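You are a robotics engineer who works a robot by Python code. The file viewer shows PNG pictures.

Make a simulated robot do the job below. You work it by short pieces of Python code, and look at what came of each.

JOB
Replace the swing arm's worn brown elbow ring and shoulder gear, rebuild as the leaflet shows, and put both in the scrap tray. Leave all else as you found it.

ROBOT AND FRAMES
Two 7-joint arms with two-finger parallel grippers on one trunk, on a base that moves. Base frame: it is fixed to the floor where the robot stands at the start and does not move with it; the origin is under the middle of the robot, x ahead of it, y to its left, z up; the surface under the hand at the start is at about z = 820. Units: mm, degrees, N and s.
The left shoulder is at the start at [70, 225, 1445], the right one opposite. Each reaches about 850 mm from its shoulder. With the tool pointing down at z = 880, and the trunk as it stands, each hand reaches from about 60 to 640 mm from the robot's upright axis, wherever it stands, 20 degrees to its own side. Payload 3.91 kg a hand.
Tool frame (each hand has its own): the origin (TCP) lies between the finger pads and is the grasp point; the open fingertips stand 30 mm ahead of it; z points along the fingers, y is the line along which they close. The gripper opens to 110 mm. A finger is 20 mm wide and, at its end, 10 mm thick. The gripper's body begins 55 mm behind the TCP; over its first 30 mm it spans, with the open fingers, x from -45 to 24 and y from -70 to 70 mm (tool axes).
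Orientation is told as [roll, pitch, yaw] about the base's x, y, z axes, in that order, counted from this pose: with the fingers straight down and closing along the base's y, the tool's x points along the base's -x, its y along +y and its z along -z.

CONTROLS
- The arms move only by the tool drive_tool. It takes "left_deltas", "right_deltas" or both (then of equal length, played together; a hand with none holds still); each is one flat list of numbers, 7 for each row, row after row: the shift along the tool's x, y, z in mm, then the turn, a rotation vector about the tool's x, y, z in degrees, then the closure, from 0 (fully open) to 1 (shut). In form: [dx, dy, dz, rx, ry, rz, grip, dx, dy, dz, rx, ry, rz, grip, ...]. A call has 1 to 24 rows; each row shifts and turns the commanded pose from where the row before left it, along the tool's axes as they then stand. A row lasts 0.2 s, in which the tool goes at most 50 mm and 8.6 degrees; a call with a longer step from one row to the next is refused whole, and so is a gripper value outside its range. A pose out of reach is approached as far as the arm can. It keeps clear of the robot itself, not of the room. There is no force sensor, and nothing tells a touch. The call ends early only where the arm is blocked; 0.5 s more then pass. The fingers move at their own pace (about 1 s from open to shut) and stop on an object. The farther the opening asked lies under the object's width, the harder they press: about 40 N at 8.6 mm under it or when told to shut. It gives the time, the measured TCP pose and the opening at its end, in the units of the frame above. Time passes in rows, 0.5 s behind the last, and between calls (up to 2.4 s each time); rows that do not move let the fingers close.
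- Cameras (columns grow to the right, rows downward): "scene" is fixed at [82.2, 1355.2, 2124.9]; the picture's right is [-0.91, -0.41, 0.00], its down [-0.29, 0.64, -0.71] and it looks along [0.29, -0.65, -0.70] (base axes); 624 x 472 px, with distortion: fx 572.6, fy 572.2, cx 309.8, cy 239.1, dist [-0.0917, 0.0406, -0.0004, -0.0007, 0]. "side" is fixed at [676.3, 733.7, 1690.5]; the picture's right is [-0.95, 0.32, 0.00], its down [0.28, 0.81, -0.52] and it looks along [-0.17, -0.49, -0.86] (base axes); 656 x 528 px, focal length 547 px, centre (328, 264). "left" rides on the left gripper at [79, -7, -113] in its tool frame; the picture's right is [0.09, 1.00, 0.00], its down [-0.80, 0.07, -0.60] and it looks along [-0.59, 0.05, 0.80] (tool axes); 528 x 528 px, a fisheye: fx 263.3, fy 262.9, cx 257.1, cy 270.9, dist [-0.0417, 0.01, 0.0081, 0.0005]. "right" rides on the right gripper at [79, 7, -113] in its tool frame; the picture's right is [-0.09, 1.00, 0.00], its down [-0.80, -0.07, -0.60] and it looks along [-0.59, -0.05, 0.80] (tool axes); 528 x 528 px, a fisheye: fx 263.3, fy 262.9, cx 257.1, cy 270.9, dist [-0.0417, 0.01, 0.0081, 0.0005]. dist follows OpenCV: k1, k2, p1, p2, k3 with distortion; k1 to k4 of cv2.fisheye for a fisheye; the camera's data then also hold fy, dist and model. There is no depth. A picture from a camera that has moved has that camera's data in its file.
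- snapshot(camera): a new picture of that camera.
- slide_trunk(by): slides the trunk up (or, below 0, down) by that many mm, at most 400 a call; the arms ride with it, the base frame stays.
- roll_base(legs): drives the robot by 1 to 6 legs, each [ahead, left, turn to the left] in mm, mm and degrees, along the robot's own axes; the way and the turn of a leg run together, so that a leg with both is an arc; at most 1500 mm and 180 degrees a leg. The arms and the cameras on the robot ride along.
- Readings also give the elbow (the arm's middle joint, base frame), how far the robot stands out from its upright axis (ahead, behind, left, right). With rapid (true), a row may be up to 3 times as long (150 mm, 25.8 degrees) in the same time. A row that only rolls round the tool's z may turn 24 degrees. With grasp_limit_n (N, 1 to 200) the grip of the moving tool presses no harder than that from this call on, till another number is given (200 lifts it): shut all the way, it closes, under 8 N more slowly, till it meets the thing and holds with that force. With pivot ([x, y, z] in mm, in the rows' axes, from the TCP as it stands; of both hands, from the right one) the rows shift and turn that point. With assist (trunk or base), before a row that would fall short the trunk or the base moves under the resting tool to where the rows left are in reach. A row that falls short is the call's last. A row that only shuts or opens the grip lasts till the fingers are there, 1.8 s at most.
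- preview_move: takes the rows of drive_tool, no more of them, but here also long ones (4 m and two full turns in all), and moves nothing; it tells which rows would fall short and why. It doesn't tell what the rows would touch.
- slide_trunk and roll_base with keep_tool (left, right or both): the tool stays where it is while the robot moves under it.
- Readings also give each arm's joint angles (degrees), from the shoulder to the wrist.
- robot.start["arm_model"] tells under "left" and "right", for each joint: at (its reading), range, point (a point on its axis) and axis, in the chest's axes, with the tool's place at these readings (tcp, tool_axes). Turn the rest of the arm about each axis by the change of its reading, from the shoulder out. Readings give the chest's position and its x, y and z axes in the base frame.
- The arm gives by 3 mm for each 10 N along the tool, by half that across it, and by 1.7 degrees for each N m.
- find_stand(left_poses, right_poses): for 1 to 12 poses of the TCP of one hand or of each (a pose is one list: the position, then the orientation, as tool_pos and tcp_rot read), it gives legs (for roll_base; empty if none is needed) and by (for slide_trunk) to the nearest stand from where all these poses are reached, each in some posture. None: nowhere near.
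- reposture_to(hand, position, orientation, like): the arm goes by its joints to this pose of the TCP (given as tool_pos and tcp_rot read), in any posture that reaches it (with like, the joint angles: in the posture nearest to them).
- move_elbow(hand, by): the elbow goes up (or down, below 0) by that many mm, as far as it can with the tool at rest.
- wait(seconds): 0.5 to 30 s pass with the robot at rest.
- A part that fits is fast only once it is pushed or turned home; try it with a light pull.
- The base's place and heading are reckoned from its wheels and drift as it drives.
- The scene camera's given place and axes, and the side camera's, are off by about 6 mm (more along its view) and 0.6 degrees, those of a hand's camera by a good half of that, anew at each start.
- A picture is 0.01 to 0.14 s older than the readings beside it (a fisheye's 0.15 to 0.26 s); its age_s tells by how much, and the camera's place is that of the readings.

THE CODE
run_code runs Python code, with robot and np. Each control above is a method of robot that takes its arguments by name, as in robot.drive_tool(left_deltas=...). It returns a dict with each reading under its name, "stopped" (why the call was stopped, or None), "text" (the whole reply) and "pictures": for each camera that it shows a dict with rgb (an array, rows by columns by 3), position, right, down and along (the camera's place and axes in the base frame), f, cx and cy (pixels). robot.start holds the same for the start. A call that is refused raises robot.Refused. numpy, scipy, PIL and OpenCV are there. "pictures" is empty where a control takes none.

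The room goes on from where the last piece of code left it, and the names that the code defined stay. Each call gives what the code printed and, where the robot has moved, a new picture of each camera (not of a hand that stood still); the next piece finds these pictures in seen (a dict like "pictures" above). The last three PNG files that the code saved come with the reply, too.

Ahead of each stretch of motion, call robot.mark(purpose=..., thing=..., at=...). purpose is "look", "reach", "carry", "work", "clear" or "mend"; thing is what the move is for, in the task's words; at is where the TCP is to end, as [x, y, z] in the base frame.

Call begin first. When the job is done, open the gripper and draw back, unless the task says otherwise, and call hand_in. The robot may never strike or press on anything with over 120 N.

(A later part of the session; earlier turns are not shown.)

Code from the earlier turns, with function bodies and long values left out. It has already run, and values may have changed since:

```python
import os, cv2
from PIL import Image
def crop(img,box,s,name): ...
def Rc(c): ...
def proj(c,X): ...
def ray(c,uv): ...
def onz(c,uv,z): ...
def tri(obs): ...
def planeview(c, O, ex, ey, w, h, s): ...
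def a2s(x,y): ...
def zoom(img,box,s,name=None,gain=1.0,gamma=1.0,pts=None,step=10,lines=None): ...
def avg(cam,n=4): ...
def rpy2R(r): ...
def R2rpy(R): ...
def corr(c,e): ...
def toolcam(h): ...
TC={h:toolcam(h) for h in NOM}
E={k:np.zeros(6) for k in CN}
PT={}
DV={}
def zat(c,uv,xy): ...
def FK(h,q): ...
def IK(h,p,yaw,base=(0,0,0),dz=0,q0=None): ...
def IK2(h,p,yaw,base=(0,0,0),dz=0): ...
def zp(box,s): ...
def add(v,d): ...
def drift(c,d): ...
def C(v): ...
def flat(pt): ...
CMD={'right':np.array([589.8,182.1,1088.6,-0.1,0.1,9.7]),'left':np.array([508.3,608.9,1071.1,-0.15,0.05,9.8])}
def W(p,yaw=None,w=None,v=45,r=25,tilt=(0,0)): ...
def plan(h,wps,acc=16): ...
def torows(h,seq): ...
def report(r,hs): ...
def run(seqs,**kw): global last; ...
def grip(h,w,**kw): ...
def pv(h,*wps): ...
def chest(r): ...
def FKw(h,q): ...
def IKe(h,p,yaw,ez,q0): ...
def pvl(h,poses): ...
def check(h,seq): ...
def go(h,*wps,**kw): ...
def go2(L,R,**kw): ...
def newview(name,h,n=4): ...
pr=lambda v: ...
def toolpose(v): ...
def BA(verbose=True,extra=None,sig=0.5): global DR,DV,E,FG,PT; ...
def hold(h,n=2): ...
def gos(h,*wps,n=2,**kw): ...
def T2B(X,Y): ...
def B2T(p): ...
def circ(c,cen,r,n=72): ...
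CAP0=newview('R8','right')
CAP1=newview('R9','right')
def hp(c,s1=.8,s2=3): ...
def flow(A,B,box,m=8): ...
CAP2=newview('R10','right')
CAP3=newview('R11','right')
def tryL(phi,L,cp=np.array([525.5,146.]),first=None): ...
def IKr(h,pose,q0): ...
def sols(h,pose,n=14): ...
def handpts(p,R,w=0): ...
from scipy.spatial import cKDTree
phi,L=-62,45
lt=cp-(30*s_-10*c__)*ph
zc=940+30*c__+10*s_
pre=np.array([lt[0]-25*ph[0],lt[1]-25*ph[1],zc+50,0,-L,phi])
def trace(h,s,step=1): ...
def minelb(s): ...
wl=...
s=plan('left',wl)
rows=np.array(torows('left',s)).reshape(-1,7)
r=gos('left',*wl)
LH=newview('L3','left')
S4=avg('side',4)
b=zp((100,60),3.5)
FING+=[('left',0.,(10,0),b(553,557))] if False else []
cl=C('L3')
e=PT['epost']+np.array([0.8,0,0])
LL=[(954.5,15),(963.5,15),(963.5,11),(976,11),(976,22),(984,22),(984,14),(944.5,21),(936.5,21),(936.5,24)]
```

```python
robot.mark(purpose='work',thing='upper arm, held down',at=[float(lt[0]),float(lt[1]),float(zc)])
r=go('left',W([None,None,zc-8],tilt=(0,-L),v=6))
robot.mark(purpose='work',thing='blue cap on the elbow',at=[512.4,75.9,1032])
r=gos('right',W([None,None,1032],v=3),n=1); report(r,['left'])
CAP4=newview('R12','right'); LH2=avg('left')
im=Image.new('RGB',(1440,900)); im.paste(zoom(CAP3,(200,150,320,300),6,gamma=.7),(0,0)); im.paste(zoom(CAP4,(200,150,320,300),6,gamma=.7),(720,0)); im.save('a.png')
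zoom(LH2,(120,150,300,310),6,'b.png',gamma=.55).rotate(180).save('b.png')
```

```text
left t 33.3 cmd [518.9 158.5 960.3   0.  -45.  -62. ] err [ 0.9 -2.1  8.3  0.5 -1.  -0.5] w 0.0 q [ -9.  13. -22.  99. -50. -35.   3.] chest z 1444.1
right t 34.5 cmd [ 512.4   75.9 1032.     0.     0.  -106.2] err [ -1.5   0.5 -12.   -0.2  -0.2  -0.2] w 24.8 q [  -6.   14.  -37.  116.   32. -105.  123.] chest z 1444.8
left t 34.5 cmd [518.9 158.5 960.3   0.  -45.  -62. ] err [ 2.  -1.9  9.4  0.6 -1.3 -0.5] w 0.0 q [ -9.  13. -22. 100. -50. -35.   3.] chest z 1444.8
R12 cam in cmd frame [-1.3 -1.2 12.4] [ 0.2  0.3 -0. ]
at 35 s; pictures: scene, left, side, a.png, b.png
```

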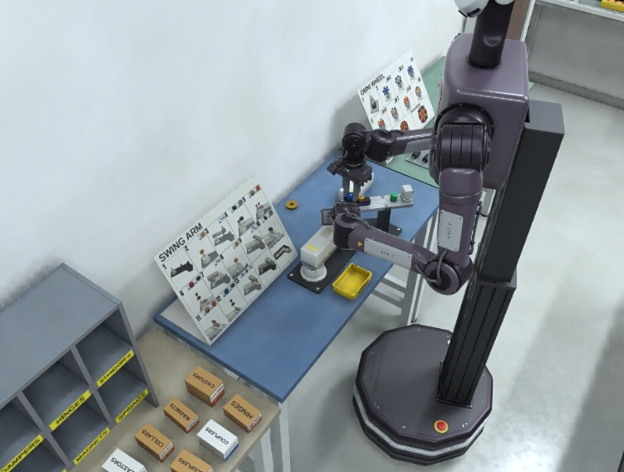

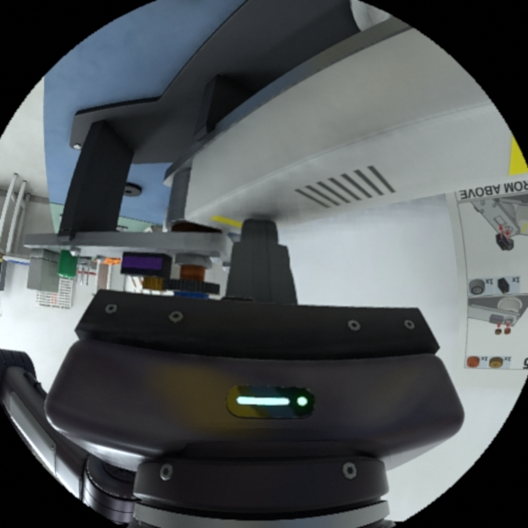

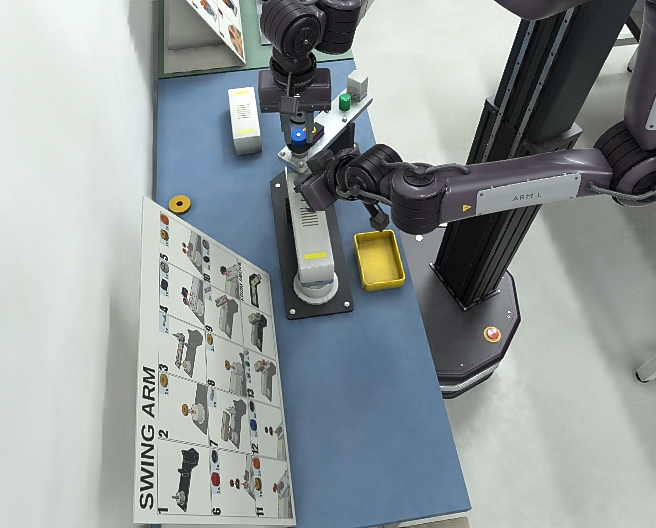

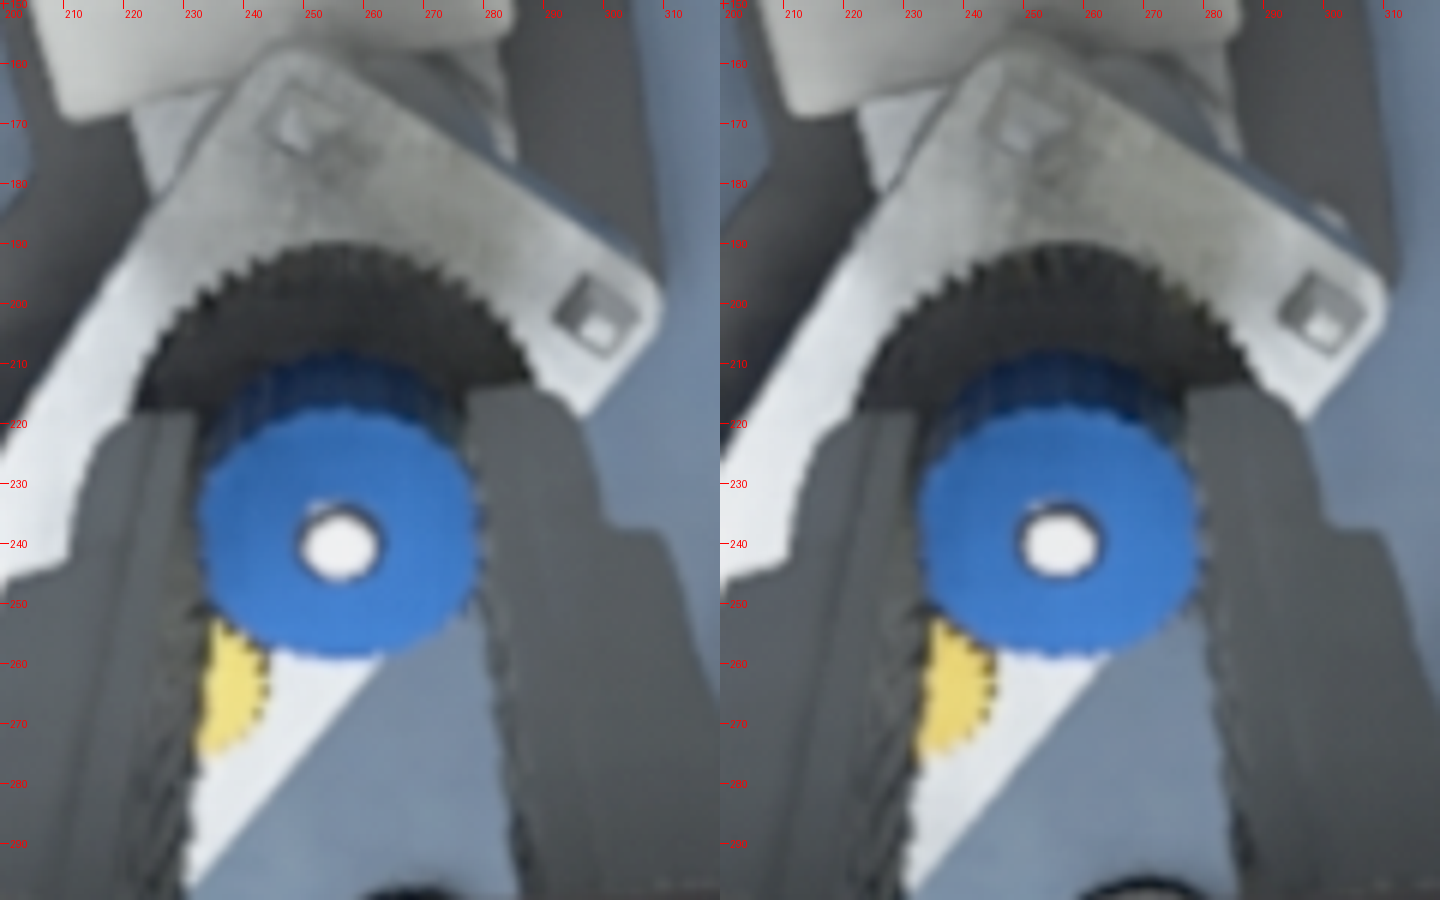

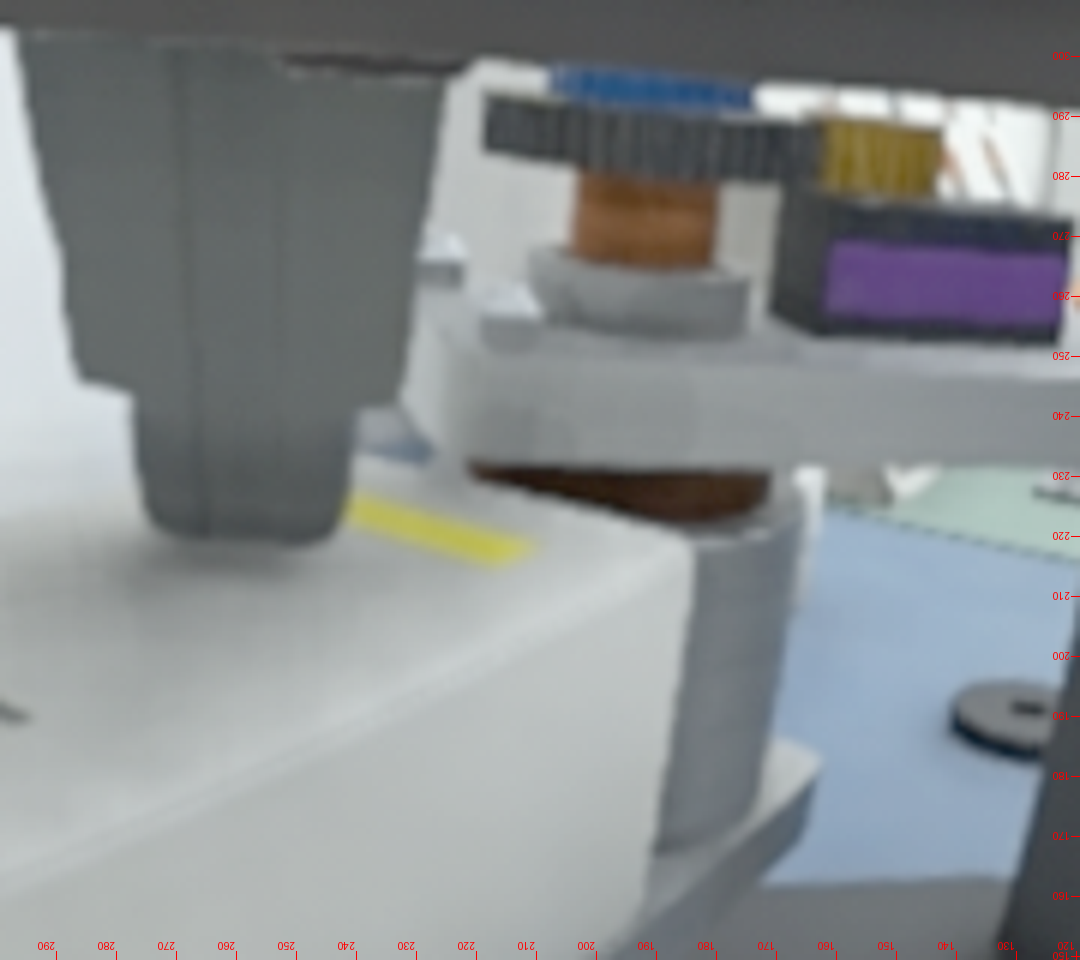

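```python
tcr=corr(TC['right'],E['right'])
CAP4b=avg('right',24)
def unwrap(img,cen,r,z0,z1,a0=-80,a1=80):
    A=np.radians(np.arange(a0,a1,.25)); Z=np.arange(z0,z1,.25)
    AA,ZZ=np.meshgrid(A,Z); X=np.stack([cen[0]+r*np.cos(AA),cen[1]+r*np.sin(AA),ZZ],-1).reshape(-1,3)
    p=proj(tcr,X).astype(np.float32)
    return cv2.remap(img['rgb'],p[:,0].reshape(AA.shape),p[:,1].reshape(AA.shape),cv2.INTER_CUBIC)
rows=[]
for nm,im_,uv,zt in [('CAP0',CAP0,(256.2,242.0),18.3),('CAP1',CAP1,(256.2,242.0),18.3),('CAP2',CAP2,(256.2,242.0),18.3),('CAP3',CAP3,(256.2,239.8),21),('CAP4',CAP4b,(256.2,239.8),21)]:
    cen=onz(tcr,uv,zt); print(nm,cen)
    u=unwrap(im_,cen,14,zt-3,zt+17).astype(float); g=u.mean(2)[28:60].mean(0); g=g-cv2.GaussianBlur(g[None],(0,0),30)[0]
    A=np.arange(-80,80,.25); m=np.abs(A)<50
    F=[(np.sum(g[m]*np.exp(1j*n*np.radians(A[m])))/m.sum(),n) for n in range(12,50)]
    print([ (n,round(abs(f),2),round(np.degrees(np.angle(f)))) for f,n in sorted(F,key=lambda t:-abs(t[0]))[:5]])
    rows.append(np.clip(u*2.5,0,255).astype(np.uint8))
Image.fromarray(np.vstack(rows)).resize((1280,800)).save('a.png')
zoom(CAP4b,(225,200,290,265),16,'b.png',gamma=.5)
```

```text
CAP0 [-0.6 -0.2 18.3]
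[(22, np.float64(1.07), -42), (23, np.float64(1.01), -37), (27, np.float64(0.91), -162), (28, np.float64(0.91), -161), (21, np.float64(0.86), -55)]
CAP1 [-0.6 -0.2 18.3]
[(22, np.float64(0.78), -23), (23, np.float64(0.75), -29), (27, np.float64(0.66), -149), (26, np.float64(0.58), -136), (21, np.float64(0.58), -22)]
CAP2 [-0.6 -0.2 18.3]
[(22, np.float64(0.96), -28), (23, np.float64(0.89), -20), (21, np.float64(0.8), -40), (27, np.float64(0.63), 177), (28, np.float64(0.63), -180)]
CAP3 [-0.7 -0.2 21. ]
[(23, np.float64(0.69), 123), (18, np.float64(0.62), -65), (24, np.float64(0.62), 107), (22, np.float64(0.57), 133), (17, np.float64(0.55), -69)]
CAP4 [-0.7 -0.2 21. ]
[(23, np.float64(0.62), 130), (22, np.float64(0.58), 133), (24, np.float64(0.52), 121), (21, np.float64(0.4), 134), (25, np.float64(0.38), 101)]
at 35 s; pictures: a.png, b.png
```

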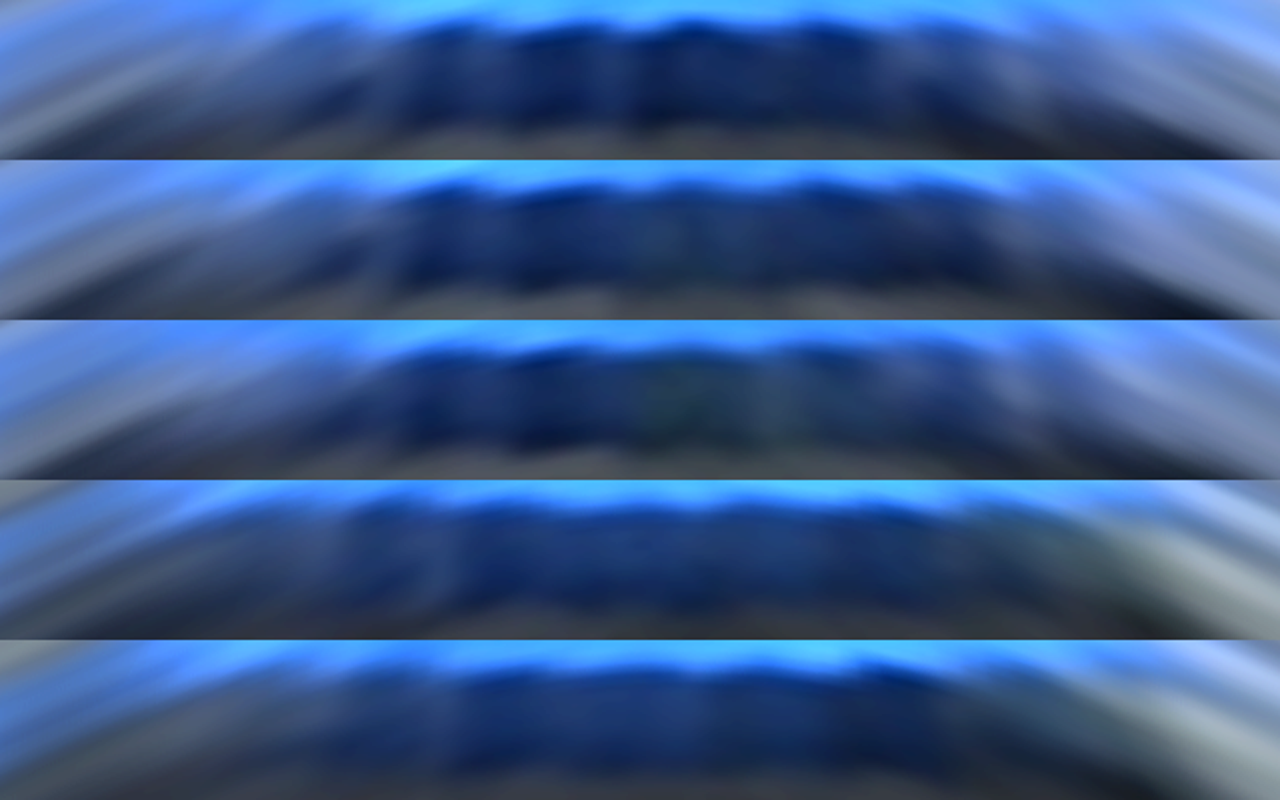

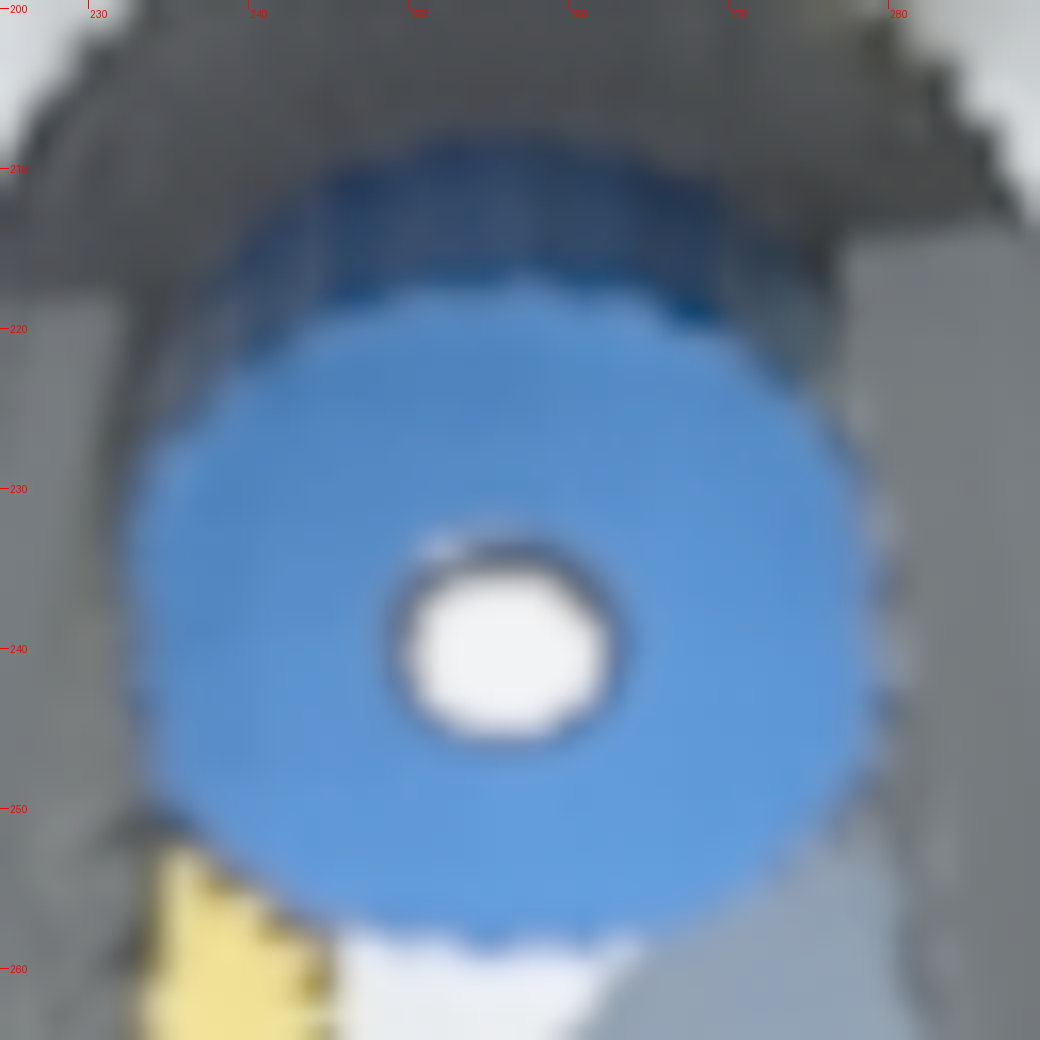

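```python
def edgeprof(img,cen,r0=11.5,r1=16.5):
    A=np.radians(np.arange(0,360,1.)); Rr=np.arange(r0,r1,.05)
    AA,RR=np.meshgrid(A,Rr); X=np.stack([cen[0]+RR*np.cos(AA),cen[1]+RR*np.sin(AA),cen[2]+0*AA],-1).reshape(-1,3)
    p=proj(tcr,X).astype(np.float32)
    return cv2.remap(img['rgb'].astype(np.float32),p[:,0].reshape(AA.shape),p[:,1].reshape(AA.shape),cv2.INTER_CUBIC)
rows=[]
for nm,im_,uv,zt in [('CAP0',CAP0,(256.2,241.6),18.3),('CAP1',CAP1,(256.2,241.6),18.3),('CAP2',CAP2,(256.2,241.6),18.3),('CAP3',CAP3,(256.2,239.4),21),('CAP4',CAP4b,(256.2,239.4),21)]:
    cen=onz(tcr,uv,zt); u=edgeprof(im_,cen); g=u.mean(2)[30:70].mean(0)
    out=[]
    for c0,sg in ((0,-1),(180,-1)):
        A=np.arange(c0-45,c0+46); y=g[A%360]; y=y-cv2.GaussianBlur(y[None].astype(np.float32),(0,0),7,borderType=cv2.BORDER_REFLECT)[0]; y*=np.hanning(len(y))
        F=[(np.sum(y*np.exp(1j*n*np.radians(A))),n) for n in (18,20,22,24,26,28,30)]
        out.append([(n,int(abs(f)),int(np.degrees(np.angle(f)))) for f,n in F])
    print(nm,out[0],'\n     ',out[1]); rows.append(np.roll(np.clip(u*1.3,0,255).astype(np.uint8),90,1))
Image.fromarray(np.vstack(rows)).resize((1440,750)).save('a.png')
```

```text
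CAP0 [(18, 44, -25), (20, 105, -11), (22, 158, -9), (24, 169, -10), (26, 132, -14), (28, 74, -23), (30, 33, -48)] 
      [(18, 252, -164), (20, 202, -155), (22, 117, -156), (24, 49, -173), (26, 10, 142), (28, 26, 1), (30, 62, 0)]
CAP1 [(18, 14, 0), (20, 71, -5), (22, 120, -10), (24, 133, -14), (26, 103, -20), (28, 54, -32), (30, 19, -70)] 
      [(18, 112, -158), (20, 63, -107), (22, 102, -26), (24, 171, -9), (26, 189, -11), (28, 171, -29), (30, 172, -56)]
CAP2 [(18, 16, -83), (20, 53, -29), (22, 94, -24), (24, 107, -26), (26, 85, -30), (28, 47, -41), (30, 18, -76)] 
      [(18, 100, -165), (20, 38, -102), (22, 100, -5), (24, 183, 9), (26, 220, 12), (28, 210, 6), (30, 185, -9)]
CAP3 [(18, 14, -169), (20, 47, 170), (22, 80, 164), (24, 91, 160), (26, 72, 158), (28, 38, 158), (30, 14, -179)] 
      [(18, 28, -113), (20, 61, -137), (22, 57, -111), (24, 42, -42), (26, 67, 23), (28, 87, 55), (30, 74, 77)]
CAP4 [(18, 3, 127), (20, 45, 172), (22, 91, 176), (24, 109, 179), (26, 87, -176), (28, 44, -169), (30, 9, -139)] 
      [(18, 96, -20), (20, 78, -9), (22, 95, -12), (24, 130, -8), (26, 152, 1), (28, 140, 13), (30, 92, 26)]
at 35 s; pictures: a.png
```

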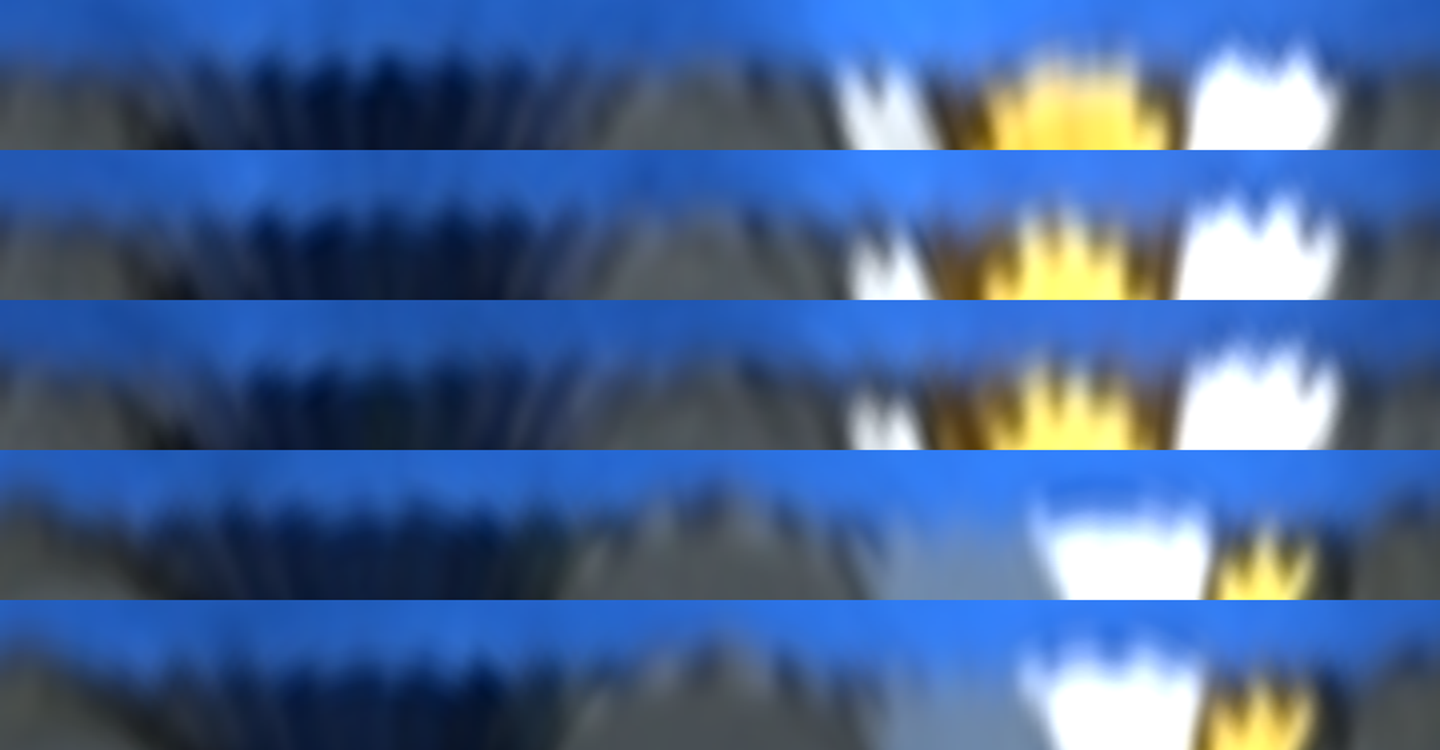

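```python
zoom(CAP4b,(185,0,310,215),6,'a.png',pts=proj(C('R12'),[PT[n] for n in PT]),gamma=.9)
zoom(CAP4b,(410,140,460,195),12,'b.png',pts=proj(C('R12'),[PT[n] for n in PT]),gamma=.9)
zoom(CAP4b,(70,5,175,125),7,'c.png',pts=proj(C('R12'),[PT[n] for n in PT]),gamma=.9)
```

```text
at 35 s; pictures: a.png, b.png, c.png
```

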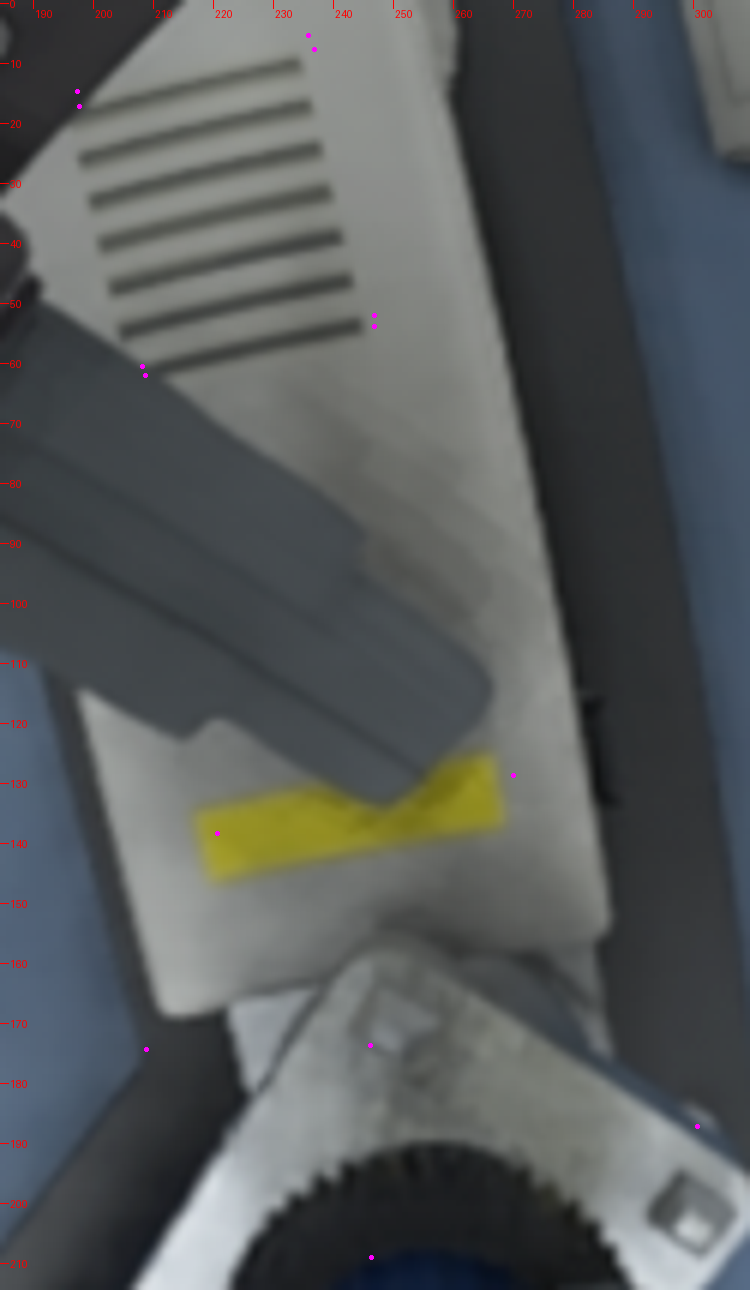

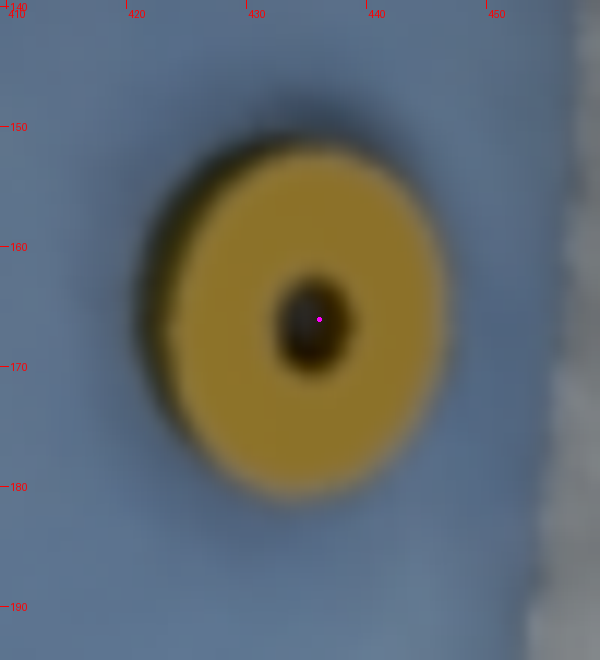

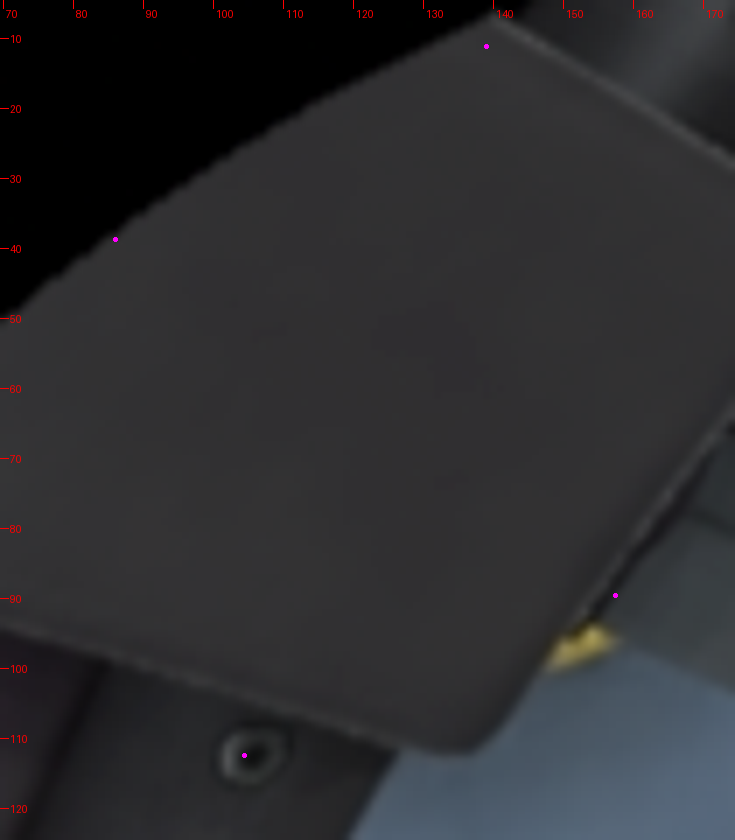

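```python
LT=cKDTree(handpts(CMD['left'][:3]+[1,-2,8],rpy2R(CMD['left'][3:]),0))
for yw in range(-180,30,15):
    print(yw,LT.query(handpts(np.array([512.4,75.9,1019]),rpy2R([0,0,yw]),25))[0].min().round(),end='; ')
print(pvl('right',[(512.4,75.9,1025,yw) for yw in range(-100,20,10)]))
```

```text
-180 17.0; -165 19.0; -150 25.0; -135 22.0; -120 24.0; -105 31.0; -90 35.0; -75 36.0; -60 36.0; -45 39.0; -30 36.0; -15 28.0; 0 23.0; 15 23.0; every row is in reach
at 35 s; pictures: scene, side
```

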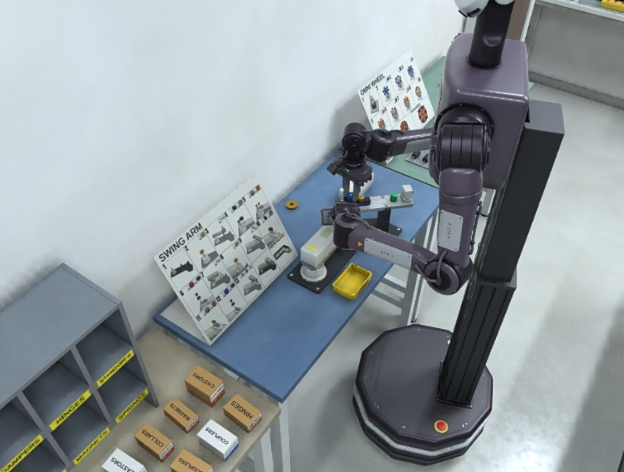

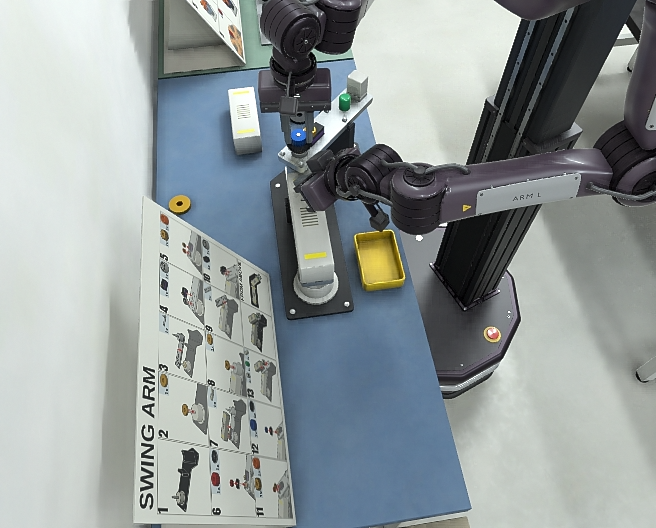

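```python
robot.mark(purpose='work',thing='blue cap on the elbow',at=[512.4,75.9,1022])
r=gos('right',W([None,None,1022],v=8,r=1),W([None,None,1022],-38.7,v=40),n=2); report(r,['left'])
CAP5=newview('R13','right',12); LH3=avg('left')
im=Image.new('RGB',(1440,900)); im.paste(zoom(CAP4b,(200,150,320,300),6,gamma=.7),(0,0)); im.paste(zoom(CAP5,(200,150,320,300),6,gamma=.7),(720,0)); im.save('a.png')
zoom(LH3,(120,150,300,310),6,'b.png',gamma=.55).rotate(180).save('b.png')
def ribs(im_,uv,zt):
    cen=onz(tcr,uv,zt); g=edgeprof(im_,cen).mean(2)[30:70].mean(0); A=np.arange(-45,46); y=g[A%360]; y=y-cv2.GaussianBlur(y[None].astype(np.float32),(0,0),7,borderType=cv2.BORDER_REFLECT)[0]; y*=np.hanning(len(y))
    f=np.sum(y*np.exp(1j*24*np.radians(A))); return int(abs(f)),int(np.degrees(np.angle(f)))
print(ribs(CAP4b,(256.2,239.4),21),ribs(CAP5,(256.2,239.4),21),flow(CAP4b,CAP5,(240,210,272,250)))
```

```text
right t 37.6 cmd [ 512.4   75.9 1022.     0.     0.   -38.7] err [-1.1 -1.  -4.3 -0.2  0.  -0.1] w 24.8 q [ -11.    8.  -27.  116.   10. -103.   67.] chest z 1445.0
left t 37.6 cmd [518.9 158.5 960.3   0.  -45.  -62. ] err [ 1.2 -2.8  9.   0.6 -1.  -0.4] w 0.0 q [ -9.  13. -22.  99. -50. -35.   3.] chest z 1445.0
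R13 cam in cmd frame [-1.8 -0.   2.5] [0.  0.3 0. ]
(109, 179) (72, -176) ([0.16, -0.01], 0.79)
at 38 s; pictures: scene, right, side, a.png, b.png
```

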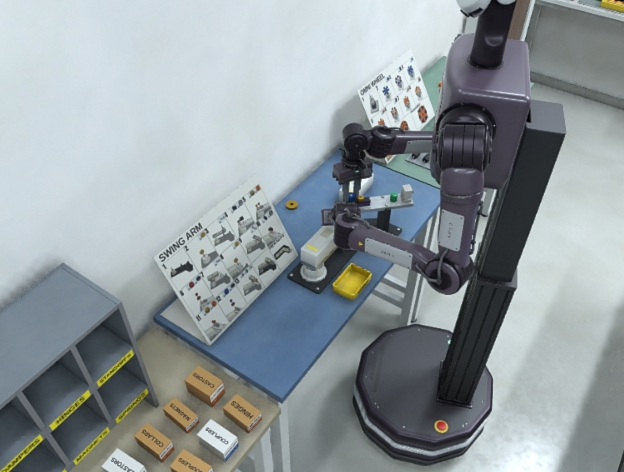

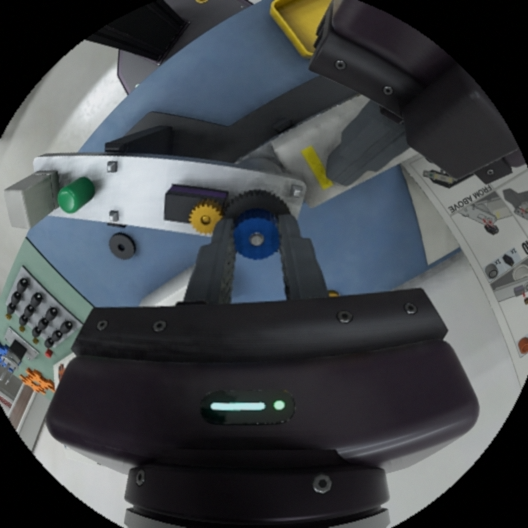

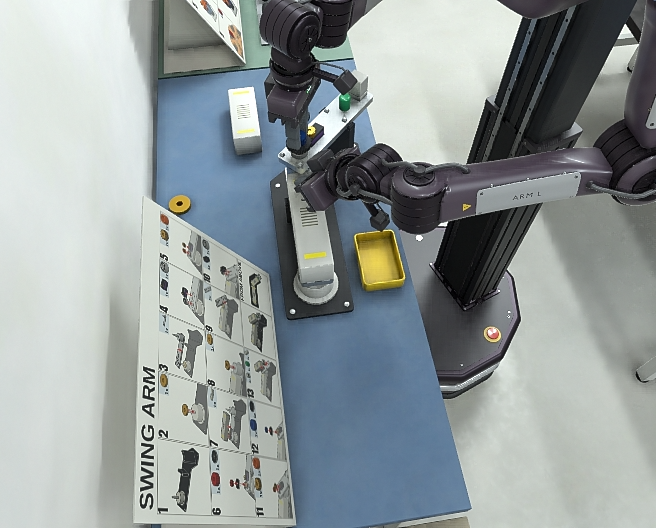

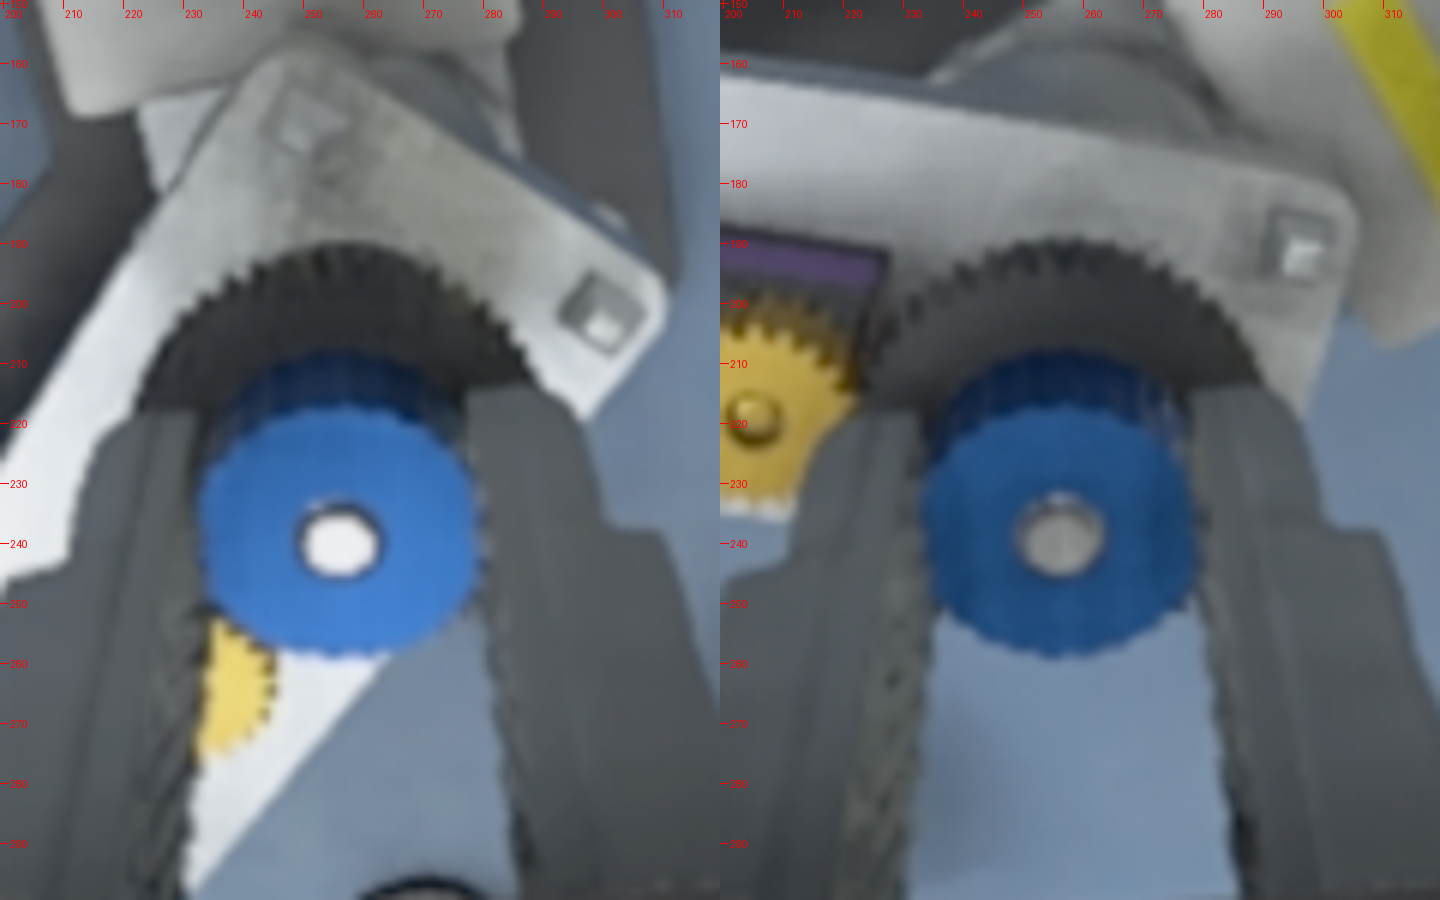

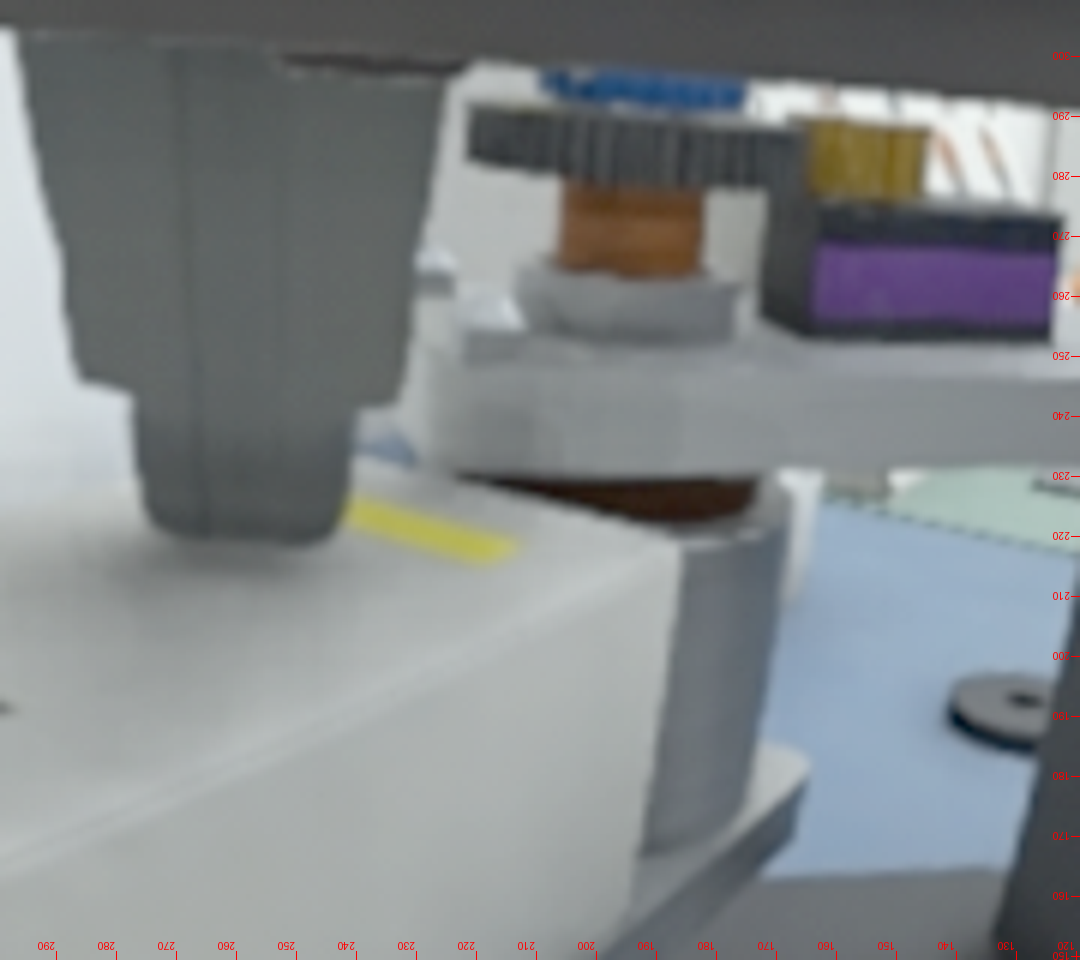

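```python
print([l for l in r['text'].split('\n') if 'allow' in l])
LH3=avg('left',12)
im=Image.new('RGB',(1440,1000))
for i,x_ in enumerate((LH2,LH3)): im.paste(zoom(x_,(160,270,232,298),20,gamma=.6).rotate(180),(0,500*i))
im.save('a.png')
for x_,u0 in ((LH2,186),(LH3,188)):
    a_=x_['rgb'][284:298,u0:u0+12].astype(float); print((a_[...,2]-a_[...,0]).mean(1).round(), a_.mean((1,2)).round())
print(pvl('right',[(512.4,75.9,1023,yw) for yw in range(-30,120,8)]))
print(pvl('right',[(512.4,75.9,1023,yw) for yw in range(-50,-230,-10)]))
```

```text
["right joints allow a turn about the tool's z of: [140.0, -50.0]"]
[ 4.  4.  4.  3.  3.  5. 10. 21. 36. 52. 60. 60. 51. 36.] [26. 26. 27. 28. 27. 28. 31. 38. 42. 39. 38. 39. 42. 43.]
[ 4.  4.  4.  4.  3.  5. 10. 19. 32. 45. 55. 58. 52. 38.] [26. 26. 27. 27. 27. 33. 47. 53. 48. 37. 33. 37. 40. 41.]
right hand would fall short: row 7, 8, 9, 10, 11, 12, 13, 14, 15, 16, 17, 18, 19 (row 7: the arm would meet the robot's body; short by 0.0 mm and 4.0 degrees; another posture of the arm reaches the last pose; with assist the robot looks for a place from which the rows are in reach)
right hand would fall short: row 15, 16, 17, 18 (row 15: joint 5, 6, 7 at its end (1 is at the shoulder); short by 2.0 mm and 9.0 degrees; another posture of the arm reaches the last pose; with assist the robot looks for a place from which the rows are in reach)
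at 38 s; pictures: scene, side, a.png
```

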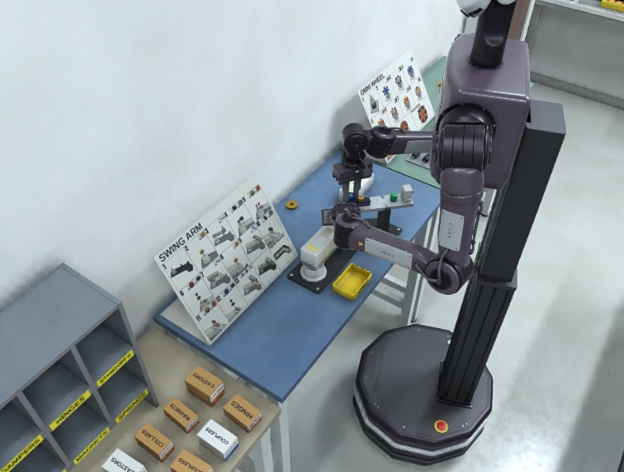

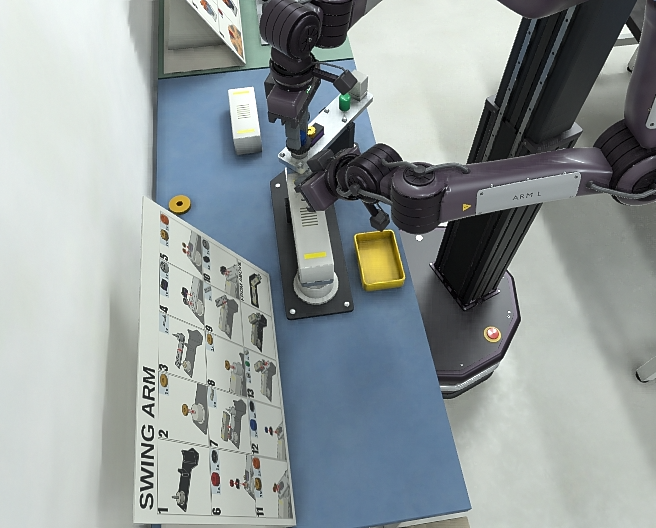

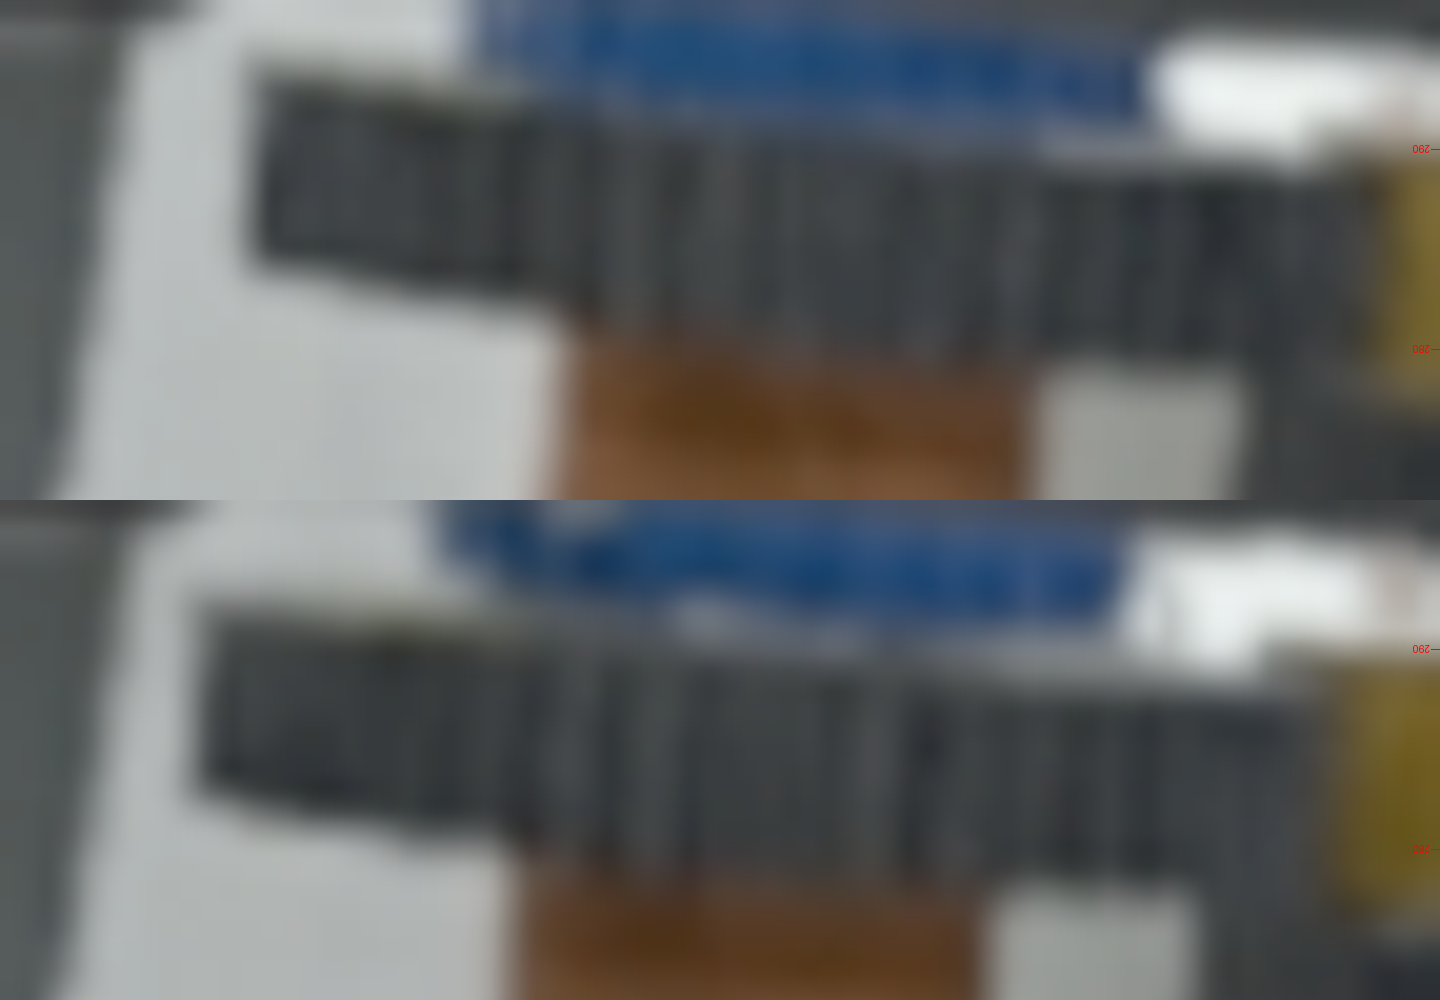

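```python
robot.mark(purpose='work',thing='blue thumb nut on the elbow',at=[512.4,75.9,1023])
sl=plan('left',[W([None,None,zc+4],tilt=(0,-L),v=10,r=4),W([504,187,1000],tilt=(0,-L),v=25)]); sr=plan('right',[W([None,None,1023],8,v=40)])
check('left',sl); check('right',sr)
r=run({'left':sl+[sl[-1]],'right':sr+[sr[-1]]*2})
CAP6=newview('R14','right',6); LH4=newview('L4','left',8)
zoom(CAP6,(200,150,320,300),6,'a.png',gamma=.7)
zoom(LH4,(130,160,290,310),7,'b.png',gamma=.55).rotate(180).save('b.png')
print(ribs(CAP6,(256.2,239.4),21))
```

```text
left t 39.9 cmd [ 504.  187. 1000.    0.  -45.  -62.] err [-1.6 -0.2 -1.  -0.1  0.1 -0.1] w 0.0 q [-12.  16. -16. 108. -59. -36.  11.] chest z 1444.1
right t 39.9 cmd [ 512.4   75.9 1023.     0.     0.     8. ] err [ 0.7 -1.5 -4.4 -0.2 -0.1 -0.3] w 24.8 q [ -13.    4.  -22.  117.   -6. -103.   30.] chest z 1444.1
R14 cam in cmd frame [ 0.5 -0.2  3.1] [ 0.   0.2 -0. ]
L4 cam in cmd frame [-0.1 -1.1  0.3] [-0.1 -0.   0.3]
(72, -176)
at 40 s; pictures: scene, right, left, side, a.png, b.png
```

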